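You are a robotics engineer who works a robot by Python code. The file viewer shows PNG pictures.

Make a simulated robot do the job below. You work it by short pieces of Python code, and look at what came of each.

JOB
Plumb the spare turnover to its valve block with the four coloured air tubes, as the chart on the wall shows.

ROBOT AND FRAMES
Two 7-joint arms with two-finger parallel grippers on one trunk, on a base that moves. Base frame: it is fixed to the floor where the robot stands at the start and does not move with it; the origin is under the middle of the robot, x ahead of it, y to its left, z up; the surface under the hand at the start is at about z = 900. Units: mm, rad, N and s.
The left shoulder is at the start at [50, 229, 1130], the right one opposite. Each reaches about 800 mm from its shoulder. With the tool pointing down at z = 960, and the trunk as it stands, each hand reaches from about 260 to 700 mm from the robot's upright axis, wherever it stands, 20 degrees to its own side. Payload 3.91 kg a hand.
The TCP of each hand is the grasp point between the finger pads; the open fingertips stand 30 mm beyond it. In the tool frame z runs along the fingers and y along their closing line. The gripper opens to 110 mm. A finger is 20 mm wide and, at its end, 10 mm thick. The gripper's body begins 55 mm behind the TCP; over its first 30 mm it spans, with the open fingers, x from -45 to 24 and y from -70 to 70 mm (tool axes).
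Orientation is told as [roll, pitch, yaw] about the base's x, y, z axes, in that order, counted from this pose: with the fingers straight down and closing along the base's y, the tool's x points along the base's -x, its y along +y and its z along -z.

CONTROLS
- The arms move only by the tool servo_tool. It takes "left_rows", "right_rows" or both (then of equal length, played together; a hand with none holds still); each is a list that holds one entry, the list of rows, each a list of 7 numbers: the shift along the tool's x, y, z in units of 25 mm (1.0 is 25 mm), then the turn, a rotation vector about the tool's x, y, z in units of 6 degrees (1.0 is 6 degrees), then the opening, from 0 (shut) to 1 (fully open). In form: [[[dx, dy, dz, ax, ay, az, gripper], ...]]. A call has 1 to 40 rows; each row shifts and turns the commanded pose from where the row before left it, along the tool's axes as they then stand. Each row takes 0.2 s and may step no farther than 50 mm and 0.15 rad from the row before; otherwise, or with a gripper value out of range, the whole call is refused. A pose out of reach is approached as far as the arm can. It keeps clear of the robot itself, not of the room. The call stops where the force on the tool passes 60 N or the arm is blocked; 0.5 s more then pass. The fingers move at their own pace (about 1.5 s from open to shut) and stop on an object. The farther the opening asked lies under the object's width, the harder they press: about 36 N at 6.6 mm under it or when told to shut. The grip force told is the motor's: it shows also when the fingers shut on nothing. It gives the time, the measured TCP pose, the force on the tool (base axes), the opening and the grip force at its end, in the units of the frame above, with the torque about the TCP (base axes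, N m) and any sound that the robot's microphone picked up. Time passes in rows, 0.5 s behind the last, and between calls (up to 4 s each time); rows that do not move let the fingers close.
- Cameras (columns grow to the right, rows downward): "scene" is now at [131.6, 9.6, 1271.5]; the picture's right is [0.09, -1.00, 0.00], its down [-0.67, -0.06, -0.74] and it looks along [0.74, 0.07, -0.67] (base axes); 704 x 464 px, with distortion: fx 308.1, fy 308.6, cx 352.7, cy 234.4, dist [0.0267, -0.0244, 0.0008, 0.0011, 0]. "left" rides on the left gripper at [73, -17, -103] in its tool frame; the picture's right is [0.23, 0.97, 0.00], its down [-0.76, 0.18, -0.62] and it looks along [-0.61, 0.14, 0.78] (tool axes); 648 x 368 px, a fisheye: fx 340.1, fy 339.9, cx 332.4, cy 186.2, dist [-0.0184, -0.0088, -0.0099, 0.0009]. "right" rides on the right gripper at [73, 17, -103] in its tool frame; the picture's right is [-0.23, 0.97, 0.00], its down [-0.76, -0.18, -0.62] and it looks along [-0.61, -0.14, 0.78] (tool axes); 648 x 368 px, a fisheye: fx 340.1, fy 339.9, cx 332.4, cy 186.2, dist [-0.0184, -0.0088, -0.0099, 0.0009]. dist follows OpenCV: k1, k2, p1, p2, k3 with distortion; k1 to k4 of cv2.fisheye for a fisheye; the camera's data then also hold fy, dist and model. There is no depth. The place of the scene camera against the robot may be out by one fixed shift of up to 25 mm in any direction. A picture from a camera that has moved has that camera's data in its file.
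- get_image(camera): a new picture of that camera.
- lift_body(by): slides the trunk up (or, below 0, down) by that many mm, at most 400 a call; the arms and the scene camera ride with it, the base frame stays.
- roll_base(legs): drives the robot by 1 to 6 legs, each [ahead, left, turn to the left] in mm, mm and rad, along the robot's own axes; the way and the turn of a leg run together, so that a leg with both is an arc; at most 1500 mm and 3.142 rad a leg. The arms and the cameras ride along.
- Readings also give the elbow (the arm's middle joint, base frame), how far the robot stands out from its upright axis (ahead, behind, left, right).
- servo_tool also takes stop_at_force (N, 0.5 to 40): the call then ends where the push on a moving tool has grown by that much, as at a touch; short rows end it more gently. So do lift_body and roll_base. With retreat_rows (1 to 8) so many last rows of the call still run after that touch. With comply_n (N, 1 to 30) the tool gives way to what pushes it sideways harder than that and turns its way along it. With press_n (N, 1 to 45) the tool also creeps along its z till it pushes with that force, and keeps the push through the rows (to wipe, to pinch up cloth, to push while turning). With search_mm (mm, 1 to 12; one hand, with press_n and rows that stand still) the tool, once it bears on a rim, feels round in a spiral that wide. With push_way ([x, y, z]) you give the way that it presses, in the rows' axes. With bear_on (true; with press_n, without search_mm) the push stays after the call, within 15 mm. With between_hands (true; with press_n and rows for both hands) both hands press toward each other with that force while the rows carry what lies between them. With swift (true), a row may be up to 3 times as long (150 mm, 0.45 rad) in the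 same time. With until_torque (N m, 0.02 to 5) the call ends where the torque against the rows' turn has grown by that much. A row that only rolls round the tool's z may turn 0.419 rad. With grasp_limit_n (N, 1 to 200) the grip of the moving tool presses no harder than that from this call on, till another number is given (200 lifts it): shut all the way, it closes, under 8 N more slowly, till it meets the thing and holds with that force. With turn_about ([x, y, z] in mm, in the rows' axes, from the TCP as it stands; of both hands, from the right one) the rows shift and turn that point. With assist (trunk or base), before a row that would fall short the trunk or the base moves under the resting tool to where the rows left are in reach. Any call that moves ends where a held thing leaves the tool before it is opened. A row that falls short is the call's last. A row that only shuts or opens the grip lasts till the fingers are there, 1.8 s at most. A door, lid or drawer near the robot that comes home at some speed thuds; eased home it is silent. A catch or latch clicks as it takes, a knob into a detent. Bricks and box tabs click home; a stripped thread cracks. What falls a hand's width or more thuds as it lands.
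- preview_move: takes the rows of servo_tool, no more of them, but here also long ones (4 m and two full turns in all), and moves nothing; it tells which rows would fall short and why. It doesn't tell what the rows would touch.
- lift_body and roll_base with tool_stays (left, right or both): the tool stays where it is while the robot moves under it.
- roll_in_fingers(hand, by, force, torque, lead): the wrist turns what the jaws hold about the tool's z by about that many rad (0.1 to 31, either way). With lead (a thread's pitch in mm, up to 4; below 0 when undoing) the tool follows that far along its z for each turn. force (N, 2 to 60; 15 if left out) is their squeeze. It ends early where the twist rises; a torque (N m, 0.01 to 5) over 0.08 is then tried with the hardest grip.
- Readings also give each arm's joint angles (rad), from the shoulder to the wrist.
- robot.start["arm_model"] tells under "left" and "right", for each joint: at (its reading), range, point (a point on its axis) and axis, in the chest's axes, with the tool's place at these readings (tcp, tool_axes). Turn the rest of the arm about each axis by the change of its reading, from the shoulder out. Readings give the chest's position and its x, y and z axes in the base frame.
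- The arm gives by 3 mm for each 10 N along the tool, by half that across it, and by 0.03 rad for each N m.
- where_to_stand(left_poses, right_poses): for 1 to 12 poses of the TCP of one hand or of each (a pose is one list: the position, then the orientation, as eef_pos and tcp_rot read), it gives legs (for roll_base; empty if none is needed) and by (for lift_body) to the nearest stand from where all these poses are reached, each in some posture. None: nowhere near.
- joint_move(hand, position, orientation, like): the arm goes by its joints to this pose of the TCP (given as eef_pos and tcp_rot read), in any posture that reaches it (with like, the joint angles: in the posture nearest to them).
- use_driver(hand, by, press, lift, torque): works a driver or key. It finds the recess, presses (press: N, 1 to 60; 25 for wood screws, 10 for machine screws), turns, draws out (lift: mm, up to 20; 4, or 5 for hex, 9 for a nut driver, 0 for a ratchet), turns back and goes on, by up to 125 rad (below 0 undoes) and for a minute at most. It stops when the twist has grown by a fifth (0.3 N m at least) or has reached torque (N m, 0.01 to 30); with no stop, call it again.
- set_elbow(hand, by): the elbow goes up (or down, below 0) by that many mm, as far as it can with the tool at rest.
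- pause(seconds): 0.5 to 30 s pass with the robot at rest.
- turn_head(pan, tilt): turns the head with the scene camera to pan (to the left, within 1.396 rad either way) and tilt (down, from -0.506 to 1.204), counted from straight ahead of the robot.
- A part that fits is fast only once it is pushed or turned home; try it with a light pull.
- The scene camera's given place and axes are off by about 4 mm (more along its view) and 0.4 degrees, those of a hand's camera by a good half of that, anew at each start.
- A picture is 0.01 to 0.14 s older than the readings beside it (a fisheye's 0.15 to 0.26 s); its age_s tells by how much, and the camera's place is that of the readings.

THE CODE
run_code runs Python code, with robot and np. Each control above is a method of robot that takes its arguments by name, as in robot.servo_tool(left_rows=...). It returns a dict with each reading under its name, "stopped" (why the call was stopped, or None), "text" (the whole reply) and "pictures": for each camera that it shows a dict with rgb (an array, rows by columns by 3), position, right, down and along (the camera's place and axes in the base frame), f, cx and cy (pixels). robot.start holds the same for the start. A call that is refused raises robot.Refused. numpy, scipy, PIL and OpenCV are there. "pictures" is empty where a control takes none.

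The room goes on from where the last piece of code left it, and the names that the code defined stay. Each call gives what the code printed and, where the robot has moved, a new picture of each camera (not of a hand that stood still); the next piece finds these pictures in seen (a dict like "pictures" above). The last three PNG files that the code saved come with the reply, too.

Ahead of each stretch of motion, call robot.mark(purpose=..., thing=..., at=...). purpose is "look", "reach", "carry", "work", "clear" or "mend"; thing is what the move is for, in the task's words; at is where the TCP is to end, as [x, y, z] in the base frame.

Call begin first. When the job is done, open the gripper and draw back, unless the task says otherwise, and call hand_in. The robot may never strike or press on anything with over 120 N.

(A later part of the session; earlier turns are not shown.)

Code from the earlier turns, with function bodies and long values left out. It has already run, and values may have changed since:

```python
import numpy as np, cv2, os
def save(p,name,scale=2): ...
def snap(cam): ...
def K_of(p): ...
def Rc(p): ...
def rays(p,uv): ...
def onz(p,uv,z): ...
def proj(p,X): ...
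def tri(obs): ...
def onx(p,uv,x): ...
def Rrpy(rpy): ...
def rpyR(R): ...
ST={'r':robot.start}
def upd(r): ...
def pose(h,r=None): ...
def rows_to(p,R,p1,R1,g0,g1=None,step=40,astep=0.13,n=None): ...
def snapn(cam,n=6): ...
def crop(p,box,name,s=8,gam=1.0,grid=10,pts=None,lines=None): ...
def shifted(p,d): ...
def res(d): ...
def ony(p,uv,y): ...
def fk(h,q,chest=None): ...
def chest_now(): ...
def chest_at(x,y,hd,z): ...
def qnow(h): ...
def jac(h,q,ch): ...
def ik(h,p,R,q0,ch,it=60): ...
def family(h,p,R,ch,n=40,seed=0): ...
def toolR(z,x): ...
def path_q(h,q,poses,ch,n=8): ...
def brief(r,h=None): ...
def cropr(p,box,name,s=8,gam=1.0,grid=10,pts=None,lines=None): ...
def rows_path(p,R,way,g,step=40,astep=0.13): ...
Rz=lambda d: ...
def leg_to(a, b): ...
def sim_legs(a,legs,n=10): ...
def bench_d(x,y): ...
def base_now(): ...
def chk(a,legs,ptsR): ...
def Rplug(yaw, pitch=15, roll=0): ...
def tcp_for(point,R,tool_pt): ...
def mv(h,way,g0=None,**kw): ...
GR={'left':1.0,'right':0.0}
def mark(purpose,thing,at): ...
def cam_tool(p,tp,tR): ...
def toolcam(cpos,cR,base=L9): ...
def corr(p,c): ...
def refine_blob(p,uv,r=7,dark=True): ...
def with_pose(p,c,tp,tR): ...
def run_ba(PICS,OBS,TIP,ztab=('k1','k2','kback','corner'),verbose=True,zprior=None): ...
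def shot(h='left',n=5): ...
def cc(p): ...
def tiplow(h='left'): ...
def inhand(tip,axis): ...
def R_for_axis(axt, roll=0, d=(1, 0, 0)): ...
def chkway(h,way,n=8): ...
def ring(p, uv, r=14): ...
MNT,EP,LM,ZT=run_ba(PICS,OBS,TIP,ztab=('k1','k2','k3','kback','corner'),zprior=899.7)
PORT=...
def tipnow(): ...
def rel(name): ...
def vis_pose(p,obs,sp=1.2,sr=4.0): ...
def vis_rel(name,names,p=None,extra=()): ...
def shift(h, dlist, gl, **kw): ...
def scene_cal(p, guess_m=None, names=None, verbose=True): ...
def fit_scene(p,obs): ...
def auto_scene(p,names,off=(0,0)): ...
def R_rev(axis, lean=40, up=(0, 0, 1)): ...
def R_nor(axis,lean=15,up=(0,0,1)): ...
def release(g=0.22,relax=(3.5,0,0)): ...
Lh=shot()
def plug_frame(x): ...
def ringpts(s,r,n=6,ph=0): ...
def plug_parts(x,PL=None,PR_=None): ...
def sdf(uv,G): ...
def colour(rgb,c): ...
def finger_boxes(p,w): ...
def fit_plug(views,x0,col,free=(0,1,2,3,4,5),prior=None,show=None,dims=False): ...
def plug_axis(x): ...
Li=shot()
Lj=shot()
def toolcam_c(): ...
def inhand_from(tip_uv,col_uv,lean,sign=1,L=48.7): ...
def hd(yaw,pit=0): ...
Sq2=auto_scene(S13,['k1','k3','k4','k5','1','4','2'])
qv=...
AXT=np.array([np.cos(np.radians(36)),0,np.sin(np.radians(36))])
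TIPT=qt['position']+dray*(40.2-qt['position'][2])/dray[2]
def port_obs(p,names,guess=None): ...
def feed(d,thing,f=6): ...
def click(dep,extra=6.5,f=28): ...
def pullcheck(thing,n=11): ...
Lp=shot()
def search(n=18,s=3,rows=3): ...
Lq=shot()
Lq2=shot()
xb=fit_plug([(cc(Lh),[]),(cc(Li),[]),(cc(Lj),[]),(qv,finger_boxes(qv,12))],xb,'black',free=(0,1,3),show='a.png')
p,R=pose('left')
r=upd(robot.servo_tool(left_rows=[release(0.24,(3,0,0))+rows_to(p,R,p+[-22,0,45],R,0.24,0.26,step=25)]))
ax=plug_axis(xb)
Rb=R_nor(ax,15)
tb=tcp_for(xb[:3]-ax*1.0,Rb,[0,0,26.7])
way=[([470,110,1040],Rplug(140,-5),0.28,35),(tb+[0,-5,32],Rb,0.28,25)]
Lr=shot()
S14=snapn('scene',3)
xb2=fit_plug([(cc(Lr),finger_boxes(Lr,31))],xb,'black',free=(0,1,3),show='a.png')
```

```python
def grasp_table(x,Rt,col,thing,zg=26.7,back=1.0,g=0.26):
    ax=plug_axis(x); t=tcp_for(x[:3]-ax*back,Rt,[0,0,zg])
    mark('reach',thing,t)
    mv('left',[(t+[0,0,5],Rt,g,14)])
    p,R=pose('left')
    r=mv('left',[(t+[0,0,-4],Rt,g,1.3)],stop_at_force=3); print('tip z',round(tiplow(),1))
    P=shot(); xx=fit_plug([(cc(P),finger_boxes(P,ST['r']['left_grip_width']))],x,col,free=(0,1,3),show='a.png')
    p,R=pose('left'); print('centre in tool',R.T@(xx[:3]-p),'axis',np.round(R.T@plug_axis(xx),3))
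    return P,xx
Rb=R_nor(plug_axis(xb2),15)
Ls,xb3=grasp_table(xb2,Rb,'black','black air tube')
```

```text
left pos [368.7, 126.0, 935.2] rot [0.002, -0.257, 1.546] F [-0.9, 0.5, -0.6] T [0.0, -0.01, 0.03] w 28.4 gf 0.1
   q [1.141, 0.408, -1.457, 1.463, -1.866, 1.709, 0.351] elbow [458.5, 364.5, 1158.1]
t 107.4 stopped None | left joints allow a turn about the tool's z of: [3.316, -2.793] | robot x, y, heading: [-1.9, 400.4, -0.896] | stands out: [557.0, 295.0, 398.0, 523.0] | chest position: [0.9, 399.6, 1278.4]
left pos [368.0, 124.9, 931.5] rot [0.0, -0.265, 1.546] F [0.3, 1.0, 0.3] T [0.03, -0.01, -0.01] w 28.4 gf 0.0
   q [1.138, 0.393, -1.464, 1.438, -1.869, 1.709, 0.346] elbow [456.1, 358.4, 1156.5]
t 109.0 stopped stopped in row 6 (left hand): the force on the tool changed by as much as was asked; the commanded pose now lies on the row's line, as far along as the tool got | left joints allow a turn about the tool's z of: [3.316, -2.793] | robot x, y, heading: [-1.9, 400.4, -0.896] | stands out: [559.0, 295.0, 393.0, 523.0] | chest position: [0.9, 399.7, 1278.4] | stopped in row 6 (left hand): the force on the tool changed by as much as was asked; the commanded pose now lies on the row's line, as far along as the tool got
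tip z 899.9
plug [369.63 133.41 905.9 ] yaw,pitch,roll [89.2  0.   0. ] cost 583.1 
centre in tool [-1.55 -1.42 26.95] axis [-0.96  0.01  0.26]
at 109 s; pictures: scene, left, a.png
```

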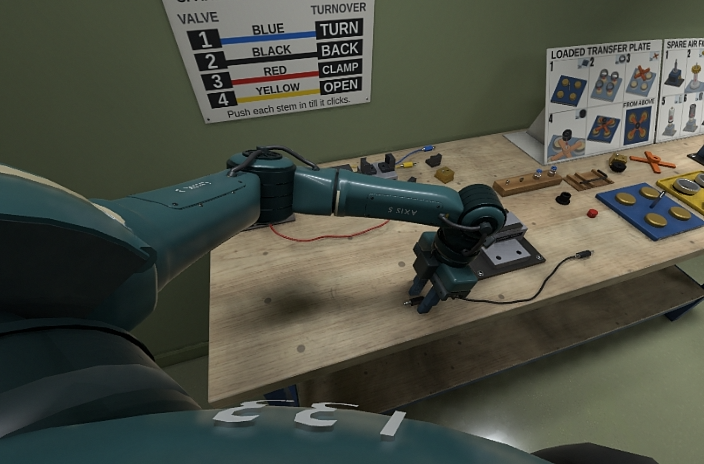

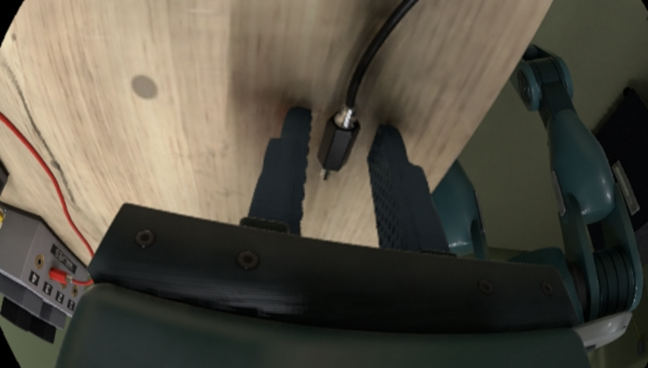

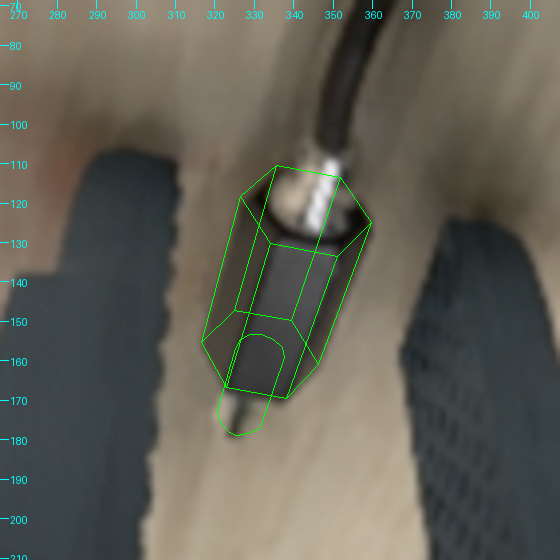

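```python
def close_table(xx,thing):
    global TIPT,AXT
    p,R=pose('left'); c=R.T@(xx[:3]-p); a=R.T@plug_axis(xx); a[1]=0; a/=np.linalg.norm(a)
    mark('reach',thing,p); shift('left',[R@[0,c[1]*0.7,0]+[0,0,0.6],[0,0,0]],[GR['left'],0.0])
    AXT=a; TIPT=np.array([c[0],0,c[2]+0.2])+a*26; print('TIPT',TIPT,AXT)
close_table(xb3,'black air tube')
Lt=shot(); crop(Lt,(290,80,400,200),'a.png',7,0.6,pts=proj(toolcam_c(),[TIPT]))
RI=R_for_axis(AXT); t1=tcp_for(PORT['2']+[-30,0,3],RI,TIPT)
p,R=pose('left')
way=[(p+[-3,15,30],Rplug(90),0,20),([360,290,975],Rplug(88),0,40),([400,430,1000],Rplug(70),0,35),([510,430,1000],Rplug(35),0,30),(t1,RI,0,22)]
chkway('left',way)
mark('carry','black air tube to valve port 2',t1)
mv('left',way[:3])
S15=snapn('scene',3); crop(S15,(200,170,600,400),'b.png',3.6,0.7,grid=20)
```

```text
left pos [370.3, 126.2, 932.2] rot [0.0, -0.265, 1.546] F [-0.1, -1.0, 1.1] T [-0.02, 0.04, -0.03] w 13.7 gf 35.7
   q [1.138, 0.398, -1.464, 1.442, -1.868, 1.707, 0.344] elbow [456.7, 362.7, 1156.7]
t 109.7 stopped None | left joints allow a turn about the tool's z of: [3.316, -2.793] | robot x, y, heading: [-1.9, 400.4, -0.896] | stands out: [559.0, 295.0, 395.0, 523.0] | chest position: [0.9, 399.6, 1278.4]
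TIPT [-26.64   0.    33.96] [-0.97  0.    0.26]
   [ 1.16  0.46 -1.43  1.57 -1.83  1.76  0.42] 0.0 [ 470.  374. 1168.]
   [ 1.07  0.89 -1.44  2.15 -1.84  1.75  0.55] 0.0 [ 505.  502. 1180.]
   [ 1.04  1.47 -1.48  2.5  -1.94  1.62  0.04] 0.0 [ 478.  660. 1254.]
   [ 1.08  1.59 -1.45  2.27 -2.02  1.44 -0.88] 0.0 [ 461.  688. 1274.]
   [ 1.07  1.53 -1.46  1.99 -2.04  1.18 -1.65] 0.0 [ 471.  674. 1264.]
left pos [400.6, 429.7, 1000.3] rot [-0.001, -0.267, 1.221] F [-0.4, -0.4, 0.3] T [-0.02, -0.05, -0.01] w 13.7 gf 36.0
   q [1.021, 1.464, -1.454, 2.503, -1.944, 1.63, 0.049] elbow [480.2, 660.5, 1249.9]
t 112.5 stopped None | left joints allow a turn about the tool's z of: [2.967, -2.967] | robot x, y, heading: [-1.9, 400.3, -0.896] | stands out: [517.0, 295.0, 596.0, 523.0] | chest position: [1.1, 399.2, 1278.4]
at 112 s; pictures: scene, left, a.png, b.png
```

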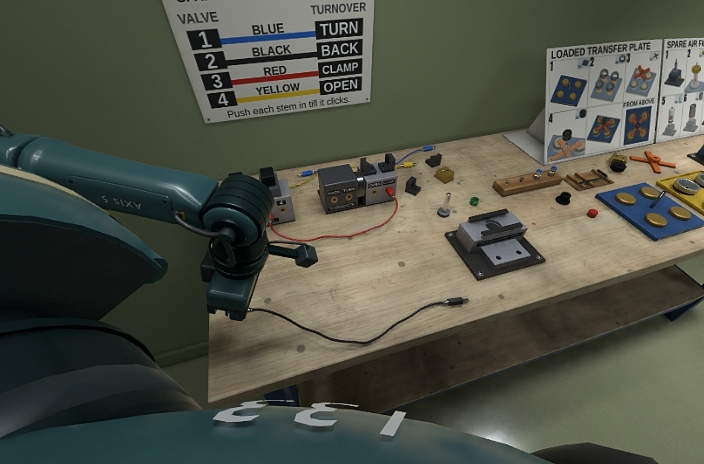

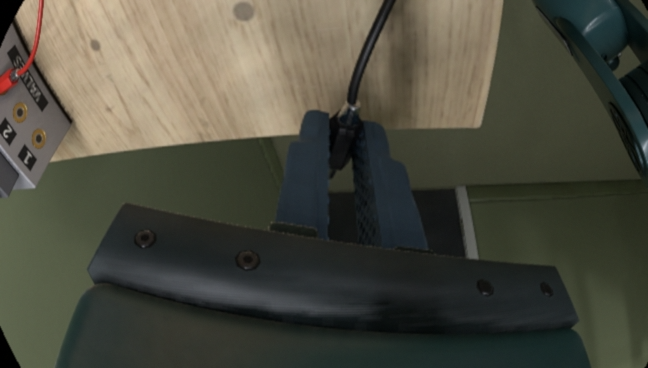

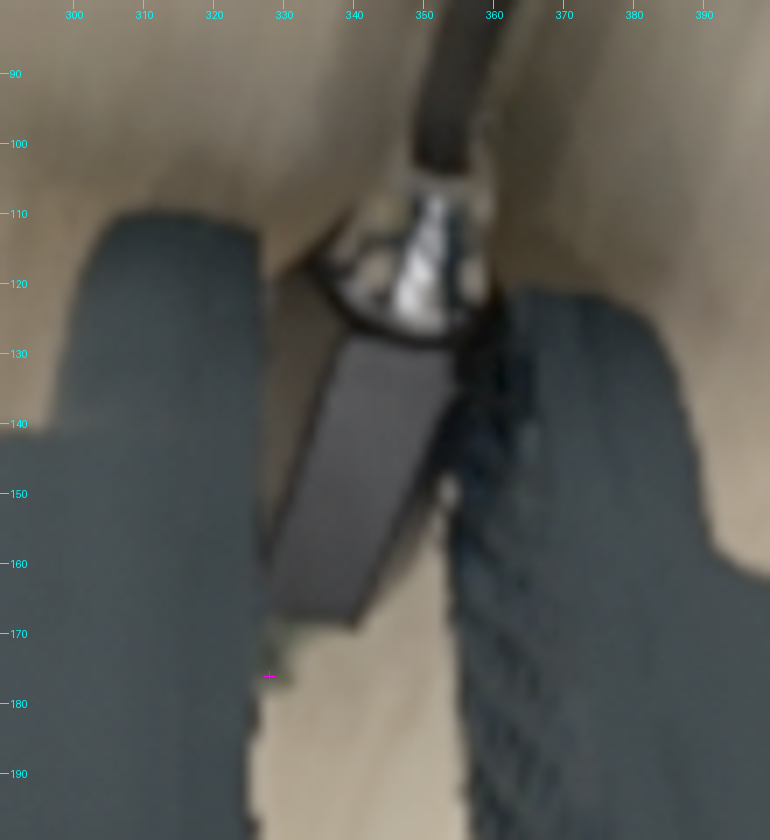

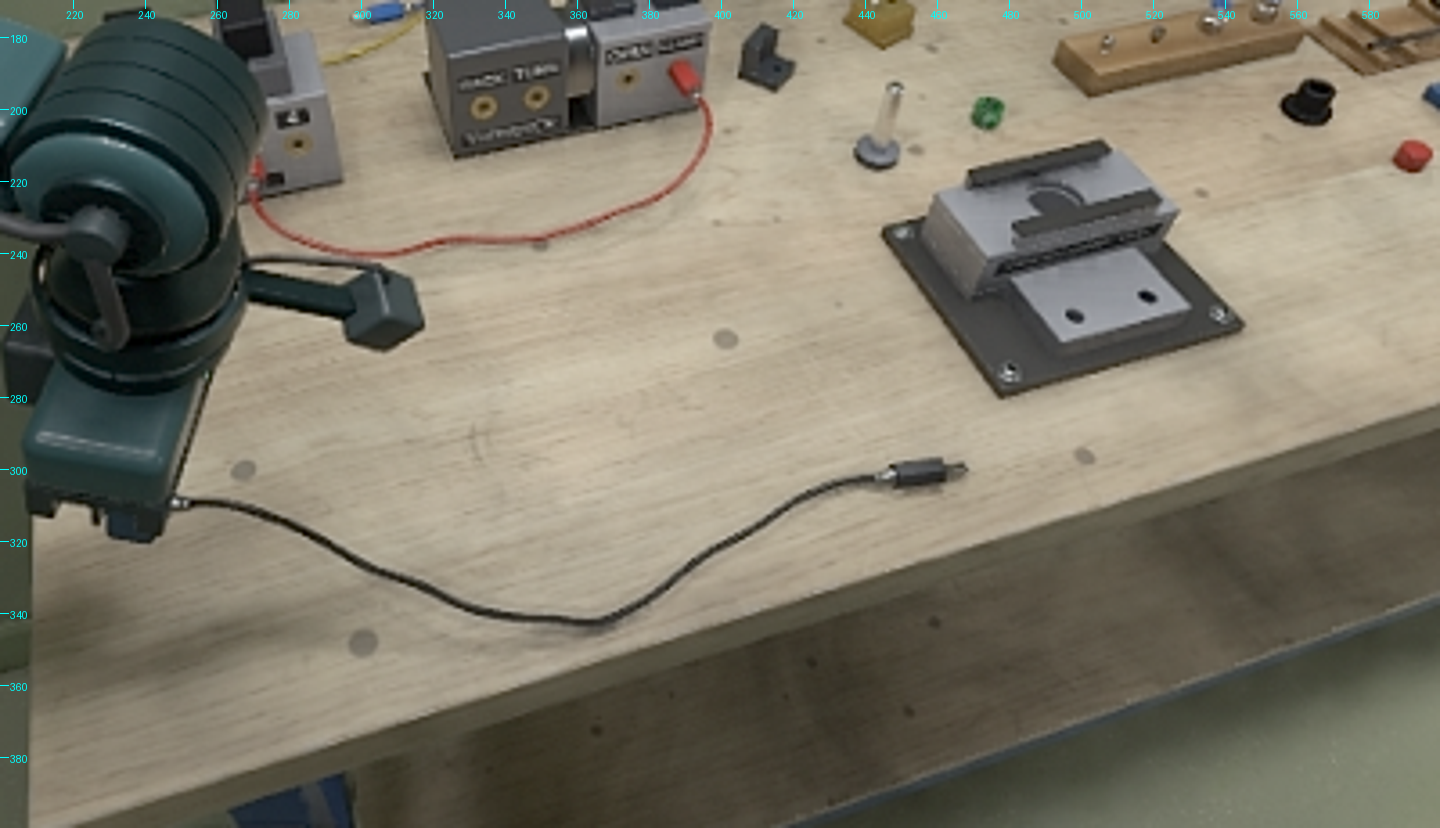

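```python
t1=tcp_for(PORT['2']+[-20,0,2],RI,TIPT)
way=[([500,465,1015],Rplug(62),0,30),([575,445,1005],Rplug(40),0,25),(t1+[-6,10,6],Rplug(10),0,20),(t1,RI,0,8)]
chkway('left',way)
mark('carry','black air tube to valve port 2',t1)
mv('left',way); rel('2')
Lu=shot(); crop(Lu,(200,70,480,240),'a.png',5,0.7,pts=proj(cc(Lu),[PORT[k] for k in '1234']+[tipnow()[0]]))
```

```text
[ 1.07  1.68 -1.41  2.29 -1.89  1.51 -0.51] 0.0 [ 446.  707. 1288.]
   [ 1.07  1.6  -1.39  2.05 -1.94  1.41 -1.03] 0.2 [ 460.  690. 1277.]
   [ 1.04  1.53 -1.42  1.98 -2.02  1.24 -1.51] 0.2 [ 470.  675. 1265.]
   [ 1.04  1.52 -1.43  1.95 -2.03  1.18 -1.68] 0.0 [ 472.  671. 1262.]
left pos [599.5, 401.1, 973.2] rot [-0.003, -0.264, 0.0] F [-0.1, -0.3, -0.9] T [0.01, 0.0, 0.01] w 13.7 gf 36.1
   q [0.969, 1.515, -1.36, 1.957, -2.035, 1.178, -1.676] elbow [471.7, 672.7, 1260.5]
t 115.8 stopped None | left joints allow a turn about the tool's z of: [1.222, -4.538] | robot x, y, heading: [-1.9, 400.4, -0.896] | stands out: [516.0, 295.0, 596.0, 523.0] | chest position: [1.1, 399.5, 1278.4]
tip-port [-21.42  -0.7    2.57] axis [ 1. -0. -0.]
at 116 s; pictures: scene, left, a.png
```

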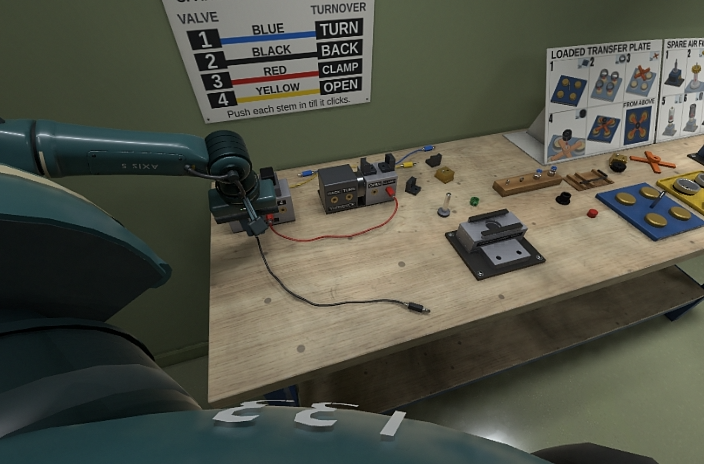

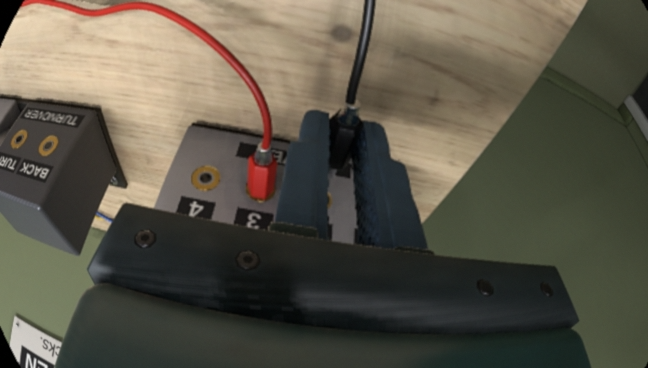

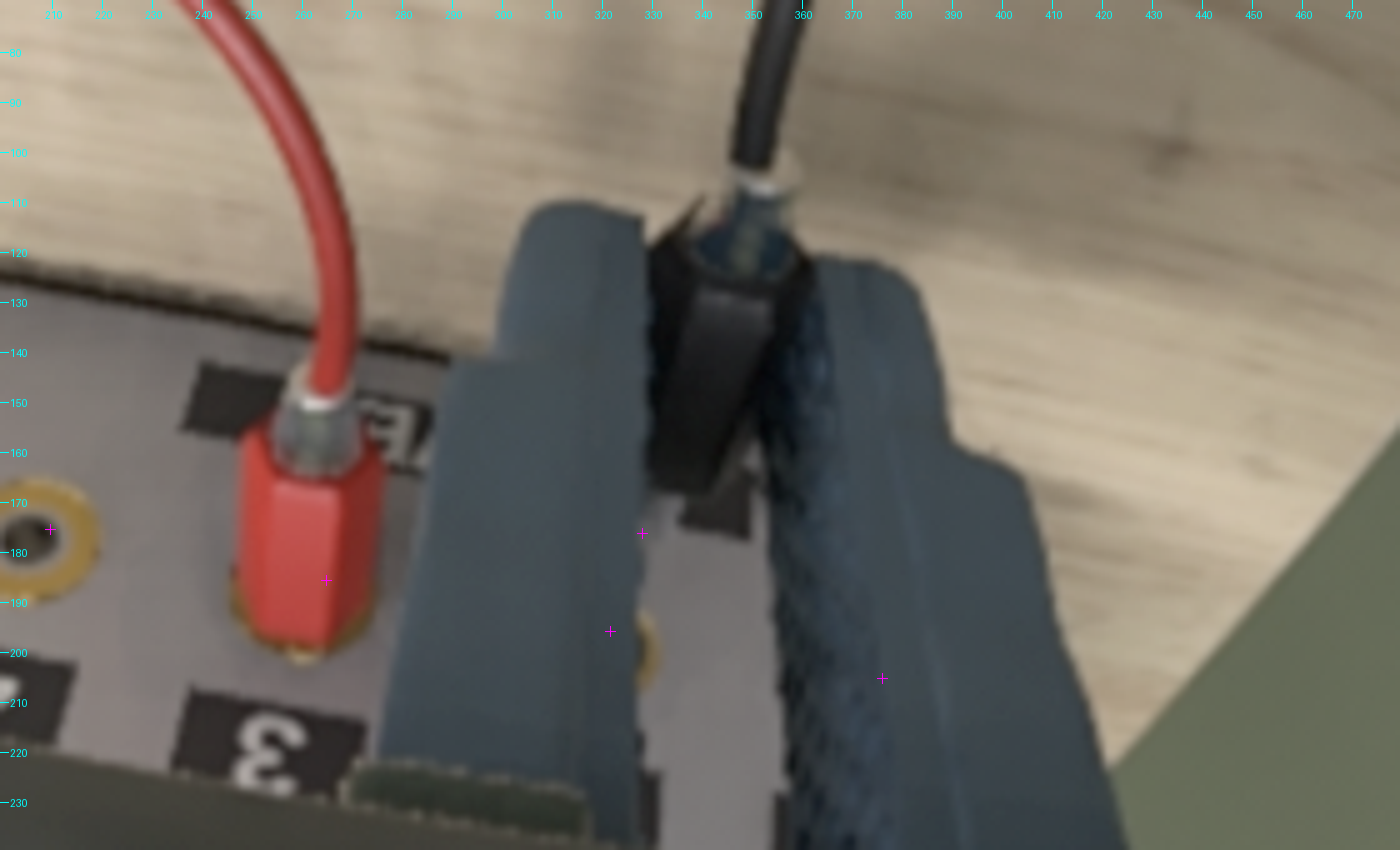

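```python
def knot_obs(p,names,r=14):
    q=cc(p); return [(LM[n],refine_blob(p,proj(q,[LM[n]])[0],r)) for n in names]
Lu=shot()
d,q=vis_rel('2',['4','BACK','TURN'],Lu,knot_obs(Lu,['k2']))
p,R=pose('left'); t2=p-d+[-4,0,0]
mark('carry','black air tube to valve port 2',t2)
mv('left',[(t2,R,0,5)])
Lv=shot(); d,q=vis_rel('2',['4','BACK','TURN'],Lv,knot_obs(Lv,['k2']))
crop(Lv,(190,70,470,240),'a.png',5,0.7,pts=proj(q,[PORT[k] for k in '1234']+[q['tp']+q['tR']@TIPT]))
```

```text
skip 4 [210. 175.] [205. 178.] [208. 176.]
pose fix [-2.33 -8.27 -6.81 -5.74  0.78 49.25] res 1.74
visual tip-port [-23.8   -7.42  -4.27] axis [ 1.    0.05 -0.  ]
left pos [617.8, 406.5, 975.9] rot [-0.005, -0.265, 0.005] F [0.5, 0.2, 0.6] T [0.02, -0.02, -0.03] w 13.7 gf 35.7
   q [0.974, 1.524, -1.346, 1.895, -1.998, 1.161, -1.749] elbow [471.1, 674.4, 1262.7]
t 117.1 stopped None | left joints allow a turn about the tool's z of: [1.222, -4.712] | robot x, y, heading: [-1.9, 400.4, -0.896] | stands out: [516.0, 295.0, 595.0, 523.0] | chest position: [1.0, 399.6, 1278.4]
skip 4 [199. 148.] [194. 148.] [196. 148.]
pose fix [-17.52   2.31   0.05  -5.09   0.8   67.38] res 2.28
visual tip-port [-20.71   9.31   5.32] axis [ 1.    0.07 -0.  ]
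at 117 s; pictures: scene, left, a.png
```

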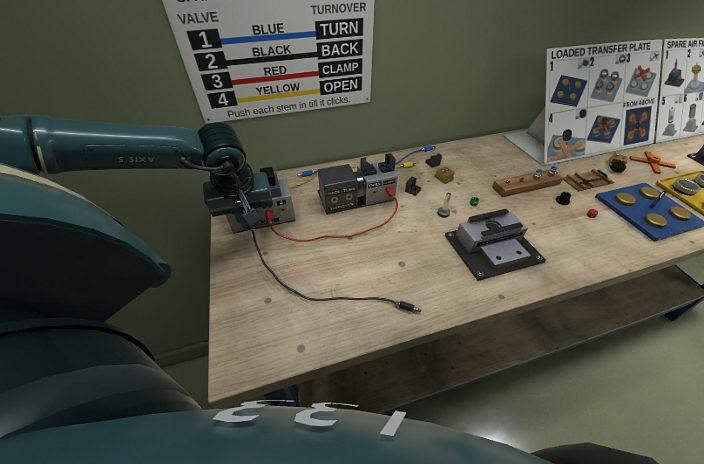

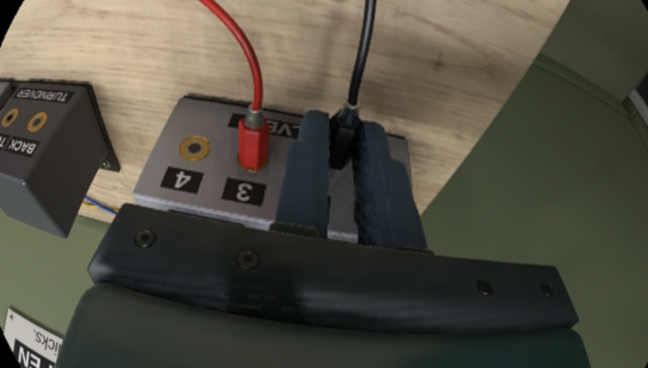

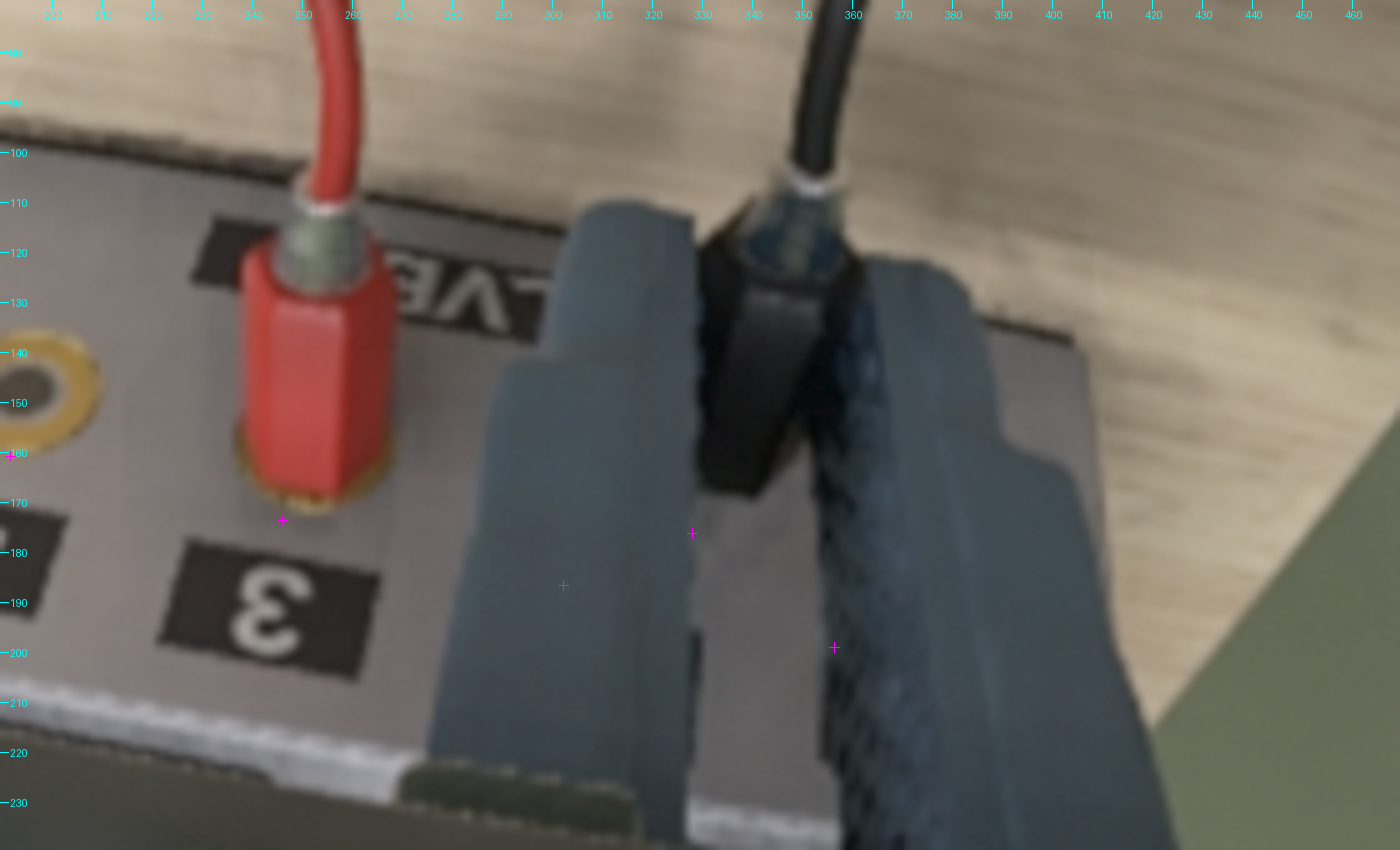

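```python
def port_obs(p,names,guess=None):
    q=guess or cc(p); out=[]
    for n in names:
        uv=proj(q,[PORT[n]])[0]; dd=np.linalg.norm(PORT[n]-q['position']); r_=int(340*9.5/dd)+5
        try:
            a_=ring(p,uv,r_); a_=ring(p,a_,r_-3)
        except Exception as e: print('skip',n); continue
        if np.hypot(*(np.array(a_)-uv))>9: print('skip',n,np.round(uv),np.round(a_)); continue
        out.append((PORT[n],np.array(a_)))
    return out
def vis_rel(name,names,p=None,extra=()):
    p=p or shot(); ob=port_obs(p,names)+list(extra); q=vis_pose(p,ob,sp=1.5,sr=3.0)
    assert np.linalg.norm(q['tp']-p['tp'])<5, 'fit too far from the reading'
    t=q['tp']+q['tR']@TIPT; d=t-PORT[name]; print('visual tip-port',d,'axis',np.round(q['tR']@AXT,3)); return d,q
d,q=vis_rel('2',['4','BACK','TURN'],Lu)
d,q=vis_rel('2',['4','BACK','TURN'],Lv)
p,R=pose('left'); t2=p-d+[-4,0,0]
mark('mend','black air tube to valve port 2',t2)
mv('left',[(t2,R,0,4)])
Lw=shot(); d,q=vis_rel('2',['4','BACK','TURN'],Lw)
crop(Lw,(190,70,470,240),'a.png',5,0.7,pts=proj(q,[PORT[k] for k in '1234']+[q['tp']+q['tR']@TIPT]))
```

```text
pose fix [ 0.01  1.67 -2.36 -5.07  0.28  6.96] res 0.47
visual tip-port [-21.41   1.07   0.2 ] axis [ 1.    0.01 -0.  ]
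pose fix [-0.68  2.73 -0.09 -0.48  0.09 -0.46] res 0.22
visual tip-port [-3.78  7.5   5.21] axis [ 1.  0. -0.]
left pos [620.4, 401.6, 970.1] rot [-0.005, -0.265, 0.003] F [-0.5, -0.3, -0.3] T [-0.01, -0.02, 0.02] w 13.7 gf 36.5
   q [0.969, 1.496, -1.347, 1.878, -2.009, 1.162, -1.74] elbow [477.1, 666.0, 1257.0]
t 118.1 stopped None | left joints allow a turn about the tool's z of: [1.222, -4.712] | robot x, y, heading: [-1.9, 400.4, -0.896] | stands out: [516.0, 295.0, 595.0, 523.0] | chest position: [1.0, 399.5, 1278.4]
pose fix [-1.8   1.94  1.51 -0.69 -0.04 -1.96] res 0.22
visual tip-port [-2.29  1.69  1.01] axis [ 1. -0.  0.]
at 118 s; pictures: scene, left, a.png
```

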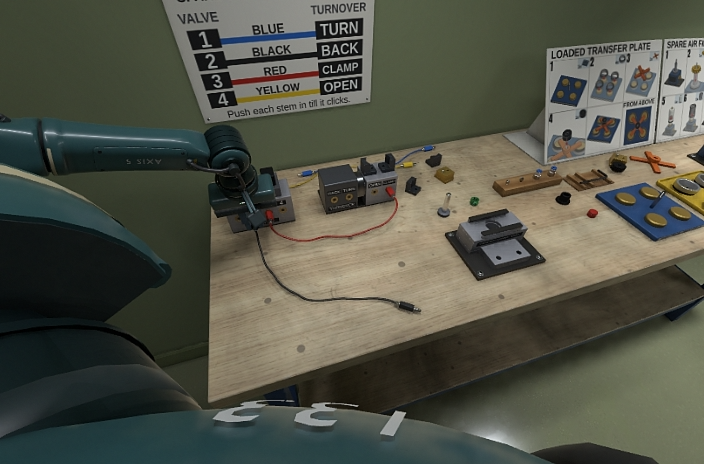

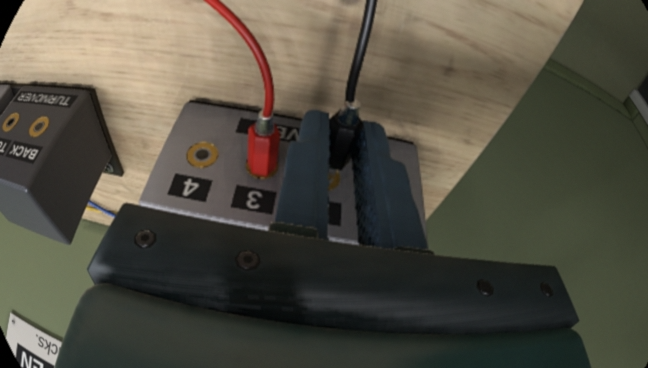

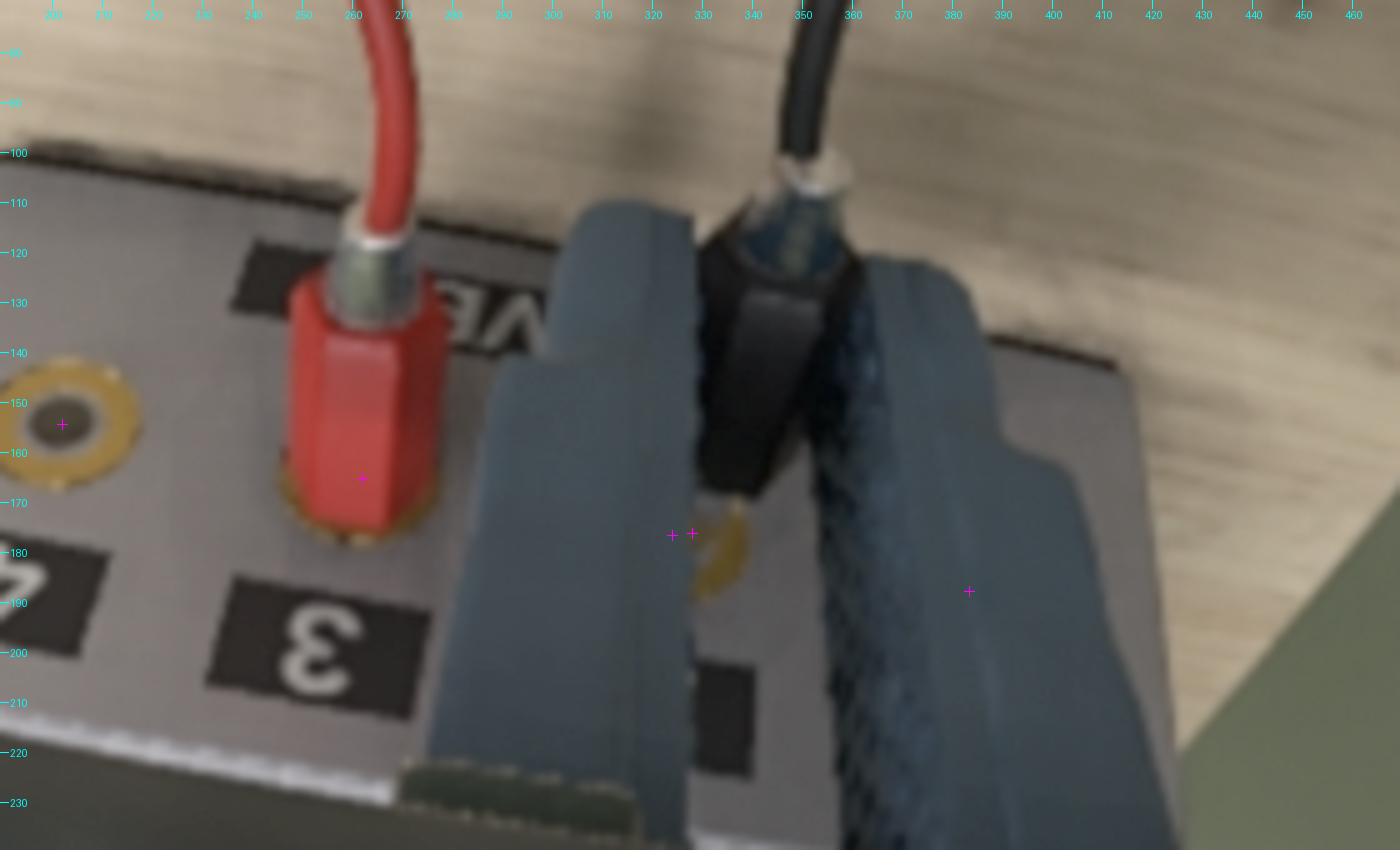

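```python
def insert(d,thing):
    dep=feed(d,thing)
    if dep>5: ok=click(dep); n=11
    else:
        r=search(); ok='snap' in r['text']; n=5.5
    print('click',ok)
    if ok: pullcheck(thing,n)
    return ok
ok=insert(d,'black air tube into valve port 2')
Lx=shot(); d,q=vis_rel('2',['4','BACK'],Lx); crop(Lx,(190,70,470,240),'a.png',5,0.7)
S16=snapn('scene',5)
```

```text
left pos [624.5, 399.9, 969.8] rot [-0.006, -0.269, 0.005] F [-0.2, 2.2, 2.2] T [0.01, -0.06, 0.01] w 13.7 gf 36.5
   q [0.97, 1.487, -1.344, 1.857, -2.009, 1.162, -1.751] elbow [476.2, 666.0, 1255.7]
t 120.1 stopped stopped in row 7 (left hand): the force on the tool changed by as much as was asked; the commanded pose now lies on the row's line, as far along as the tool got | left joints allow a turn about the tool's z of: [1.222, -4.712] | robot x, y, heading: [-1.9, 400.4, -0.896] | stands out: [516.0, 295.0, 594.0, 523.0] | chest position: [0.7, 399.7, 1278.4] | stopped in row 7 (left hand): the force on the tool changed by as much as was asked; the commanded pose now lies on the row's line, as far along as the tool got
depth 1.8
left pos [635.8, 400.2, 972.6] rot [0.0, -0.158, -0.014] F [-3.2, -0.8, 2.2] T [-0.01, -0.09, 0.05] w 13.7 gf 36.2
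   q [0.99, 1.457, -1.312, 1.738, -1.847, 1.208, -1.92] elbow [476.4, 659.9, 1253.0]
t 123.7 stopped stopped in row 3 (left hand): it sank and bears again, or is held from two sides; the commanded pose is now the measured one | left joints allow a turn about the tool's z of: [1.047, -4.887] | the left tool went since the first touch: [8.8, 0.5, 3.1] | robot x, y, heading: [-1.7, 400.4, -0.896] | stands out: [515.0, 295.0, 590.0, 524.0] | chest position: [0.7, 399.6, 1278.4] | stopped in row 3 (left hand): it sank and bears again, or is held from two sides; the commanded pose is now the measured one
click False
pose fix [-0.85  1.93  0.12 -1.61  0.07  0.66] res 0.13
visual tip-port [11.09 -0.04 -1.42] axis [ 0.99 -0.01 -0.11]
at 124 s; pictures: scene, left, a.png
```

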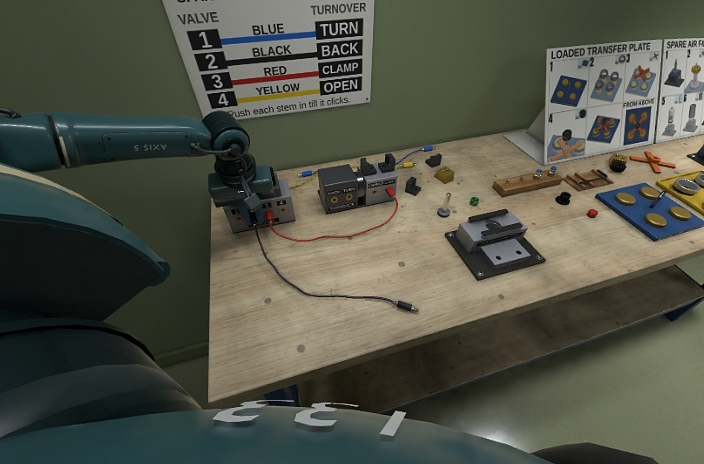

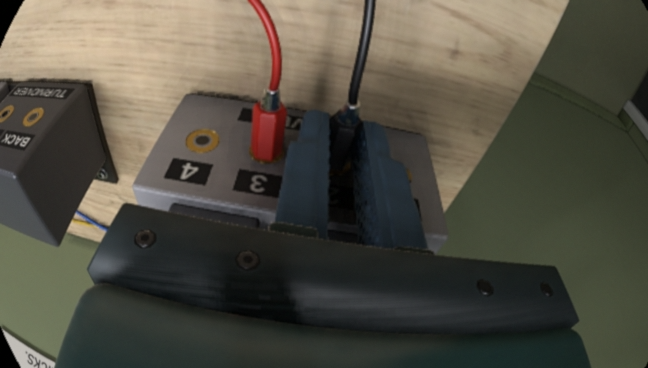

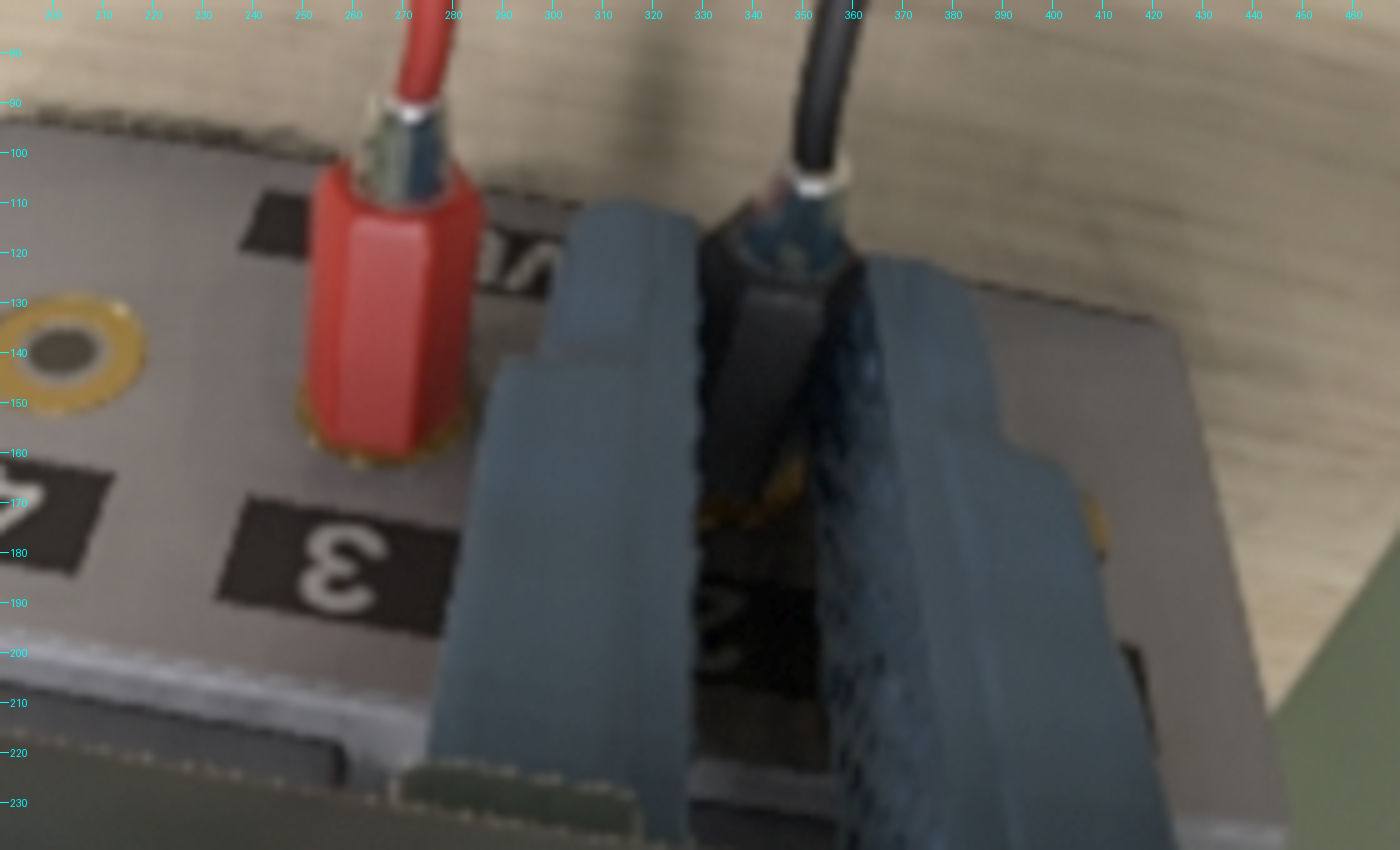

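```python
p,R=pose('left')
piv=TIPT-AXT*6; pw=p+R@piv
t=tcp_for(pw+[0,0,0.6],RI,piv)
mark('work','black air tube into valve port 2',t+[3,0,0])
rows=rows_to(p,R,t,RI,0,n=4)
r=upd(robot.servo_tool(left_rows=[rows],stop_at_force=20)); brief(r,'left')
d,q=vis_rel('2',['4','BACK'])
ok='snap' in r['text'] or click(d[0]); print(ok)
```

```text
left pos [632.5, 400.8, 969.9] rot [-0.001, -0.261, 0.004] F [-2.1, 1.5, 0.8] T [0.02, 0.02, 0.04] w 13.7 gf 36.3
   q [0.967, 1.475, -1.328, 1.817, -1.988, 1.169, -1.787] elbow [479.0, 660.8, 1254.5]
t 124.9 stopped None | left joints allow a turn about the tool's z of: [1.222, -4.712] | robot x, y, heading: [-1.9, 400.4, -0.896] | stands out: [515.0, 295.0, 592.0, 524.0] | chest position: [0.8, 399.7, 1278.4]
pose fix [-0.43  0.95  0.02  0.11  0.04 -0.54] res 0.05
visual tip-port [11.07  0.14 -0.81] axis [ 1.  0. -0.]
left pos [635.8, 401.0, 970.6] rot [0.0, -0.251, 0.0] F [-12.7, 0.0, 3.5] T [0.02, 0.18, 0.06] w 13.7 gf 36.8
   q [0.969, 1.466, -1.323, 1.789, -1.965, 1.169, -1.817] elbow [476.8, 661.8, 1254.9]
t 126.9 stopped None | left joints allow a turn about the tool's z of: [1.047, -4.712] | robot x, y, heading: [-2.0, 400.4, -0.896] | stands out: [515.0, 295.0, 591.0, 525.0] | chest position: [-0.1, 401.5, 1278.6] | heard: snap
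depth 14.4
True
at 127 s; pictures: scene, left
```

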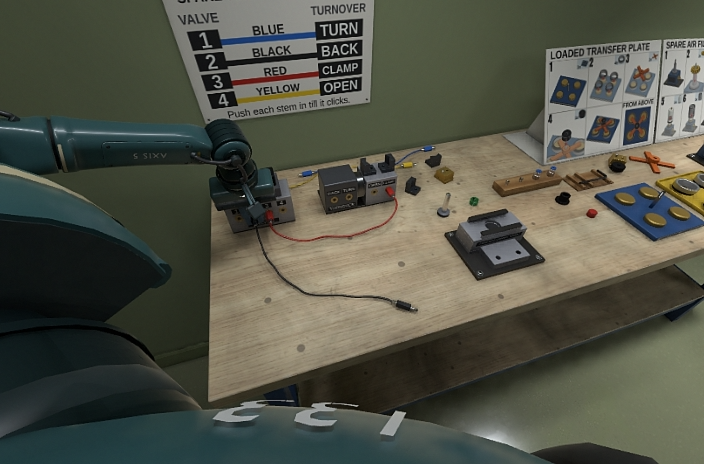

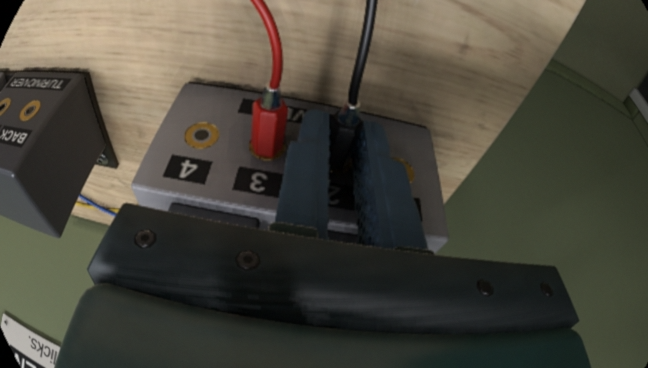

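```python
r=pullcheck('black air tube',11)
S16=snapn('scene',5); Sq3=auto_scene(S16,['k1','k3','k4','k5','BACK','TURN','OPEN'])
a_,b_=onz(Sq3,[(393,301.5),(417,311)],905.9); print(a_,b_,np.linalg.norm(a_-b_))
ax=(b_-a_)/np.linalg.norm(b_-a_)
xc=fit_plug([(Sq3,[])],np.r_[a_+ax*22.5,np.arctan2(ax[1],ax[0]),0,0],'black',free=(0,1,3),show='a.png')
```

```text
left pos [636.9, 400.5, 969.0] rot [-0.003, -0.271, 0.006] F [7.3, -0.7, 0.9] T [-0.03, -0.16, 0.0] w 13.7 gf 35.9
   q [0.962, 1.477, -1.325, 1.819, -2.0, 1.161, -1.78] elbow [474.1, 664.5, 1253.0]
t 128.2 stopped None | left joints allow a turn about the tool's z of: [1.222, -4.712] | robot x, y, heading: [-1.8, 400.4, -0.896] | stands out: [516.0, 295.0, 593.0, 523.0] | chest position: [2.7, 399.8, 1278.5]
scene fix [-3.03  1.61 -2.19 -3.98  0.24 -0.97] res [0.3 1.4 0.3 0.2 0.6 1.4 0.1]
[382.59 177.65 905.9 ] [351.63 143.58 905.9 ] 46.038313486335944
plug [367.32 161.57 905.9 ] yaw,pitch,roll [-128.1    0.     0. ] cost 58.1
at 128 s; pictures: scene, a.png
```

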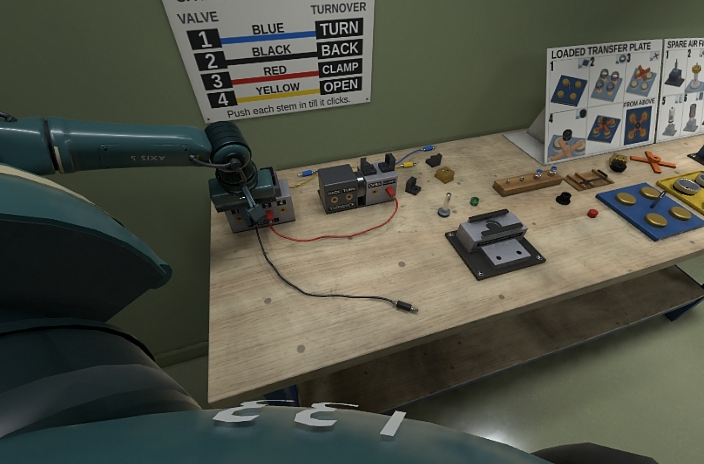

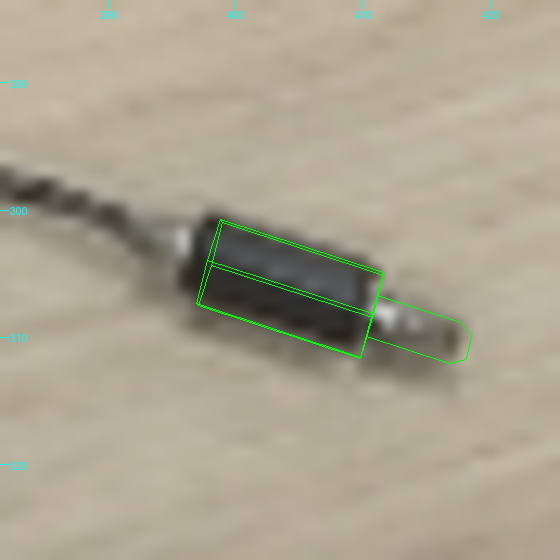

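```python
p,R=pose('left')
mark('clear','black air tube at valve port 2',p+[-10,0,40])
r=upd(robot.servo_tool(left_rows=[release(0.19,(3.5,0,0))+rows_to(p,R,p+[-10,0,42],R,0.19,0.19,step=22)])); GR['left']=0.19; brief(r,'left')
ax=plug_axis(xc); Rb=R_rev(ax,25); tb=tcp_for(xc[:3],Rb,[0,0,28])
way=[([520,320,1040],Rplug(20,0),0.26,40),(tb+[25,25,55],R_rev(hd(-132),22),0.28,40),(tb+[0,0,30],Rb,0.28,22)]
chkway('left',way)
mark('reach','free end of the black air tube',tb)
mv('left',way)
Ly=shot()
xc2=fit_plug([(cc(Ly),finger_boxes(Ly,31))],xc,'black',free=(0,1,3,5))
xc3=fit_plug([(cc(Ly),finger_boxes(Ly,31)),(Sq3,[])],xc2,'black',show='a.png')
```

```text
left pos [628.1, 402.6, 1010.1] rot [-0.001, -0.263, 0.003] F [0.7, 0.0, -0.3] T [-0.02, -0.04, 0.0] w 20.3 gf 0.0
   q [1.009, 1.527, -1.265, 1.887, -1.939, 1.264, -1.805] elbow [470.6, 675.8, 1264.7]
t 129.7 stopped None | left joints allow a turn about the tool's z of: [1.047, -4.712] | robot x, y, heading: [-1.9, 400.4, -0.896] | stands out: [516.0, 295.0, 595.0, 523.0] | chest position: [2.4, 399.7, 1277.2]
   [ 1.1   1.32 -1.19  2.01 -1.71  1.55 -1.23] 0.0 [ 498.  620. 1240.]
   [ 0.95  1.01 -1.21  1.99 -1.74  1.21 -0.52] 0.0 [ 504.  544. 1178.]
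   [ 0.9   0.92 -1.23  1.96 -1.85  1.12 -0.4 ] 0.1 [ 498.  525. 1156.]
left pos [374.4, 169.2, 964.7] rot [-0.002, 0.433, 0.905] F [0.1, 0.6, -0.3] T [-0.02, -0.01, 0.0] w 29.9 gf 0.1
   q [0.911, 0.92, -1.239, 1.962, -1.845, 1.119, -0.394] elbow [495.0, 522.9, 1161.5]
t 132.6 stopped None | left joints allow a turn about the tool's z of: [2.618, -3.491] | robot x, y, heading: [-1.9, 400.4, -0.896] | stands out: [516.0, 295.0, 532.0, 523.0] | chest position: [1.5, 399.5, 1278.9]
plug [367.3  160.55 905.9 ] yaw,pitch,roll [-130.5    0.    -6.7] cost 832.3 
plug [367.41 160.68 906.06] yaw,pitch,roll [-130.8    3.9   -7.5] cost 880.0
at 133 s; pictures: scene, left, a.png
```

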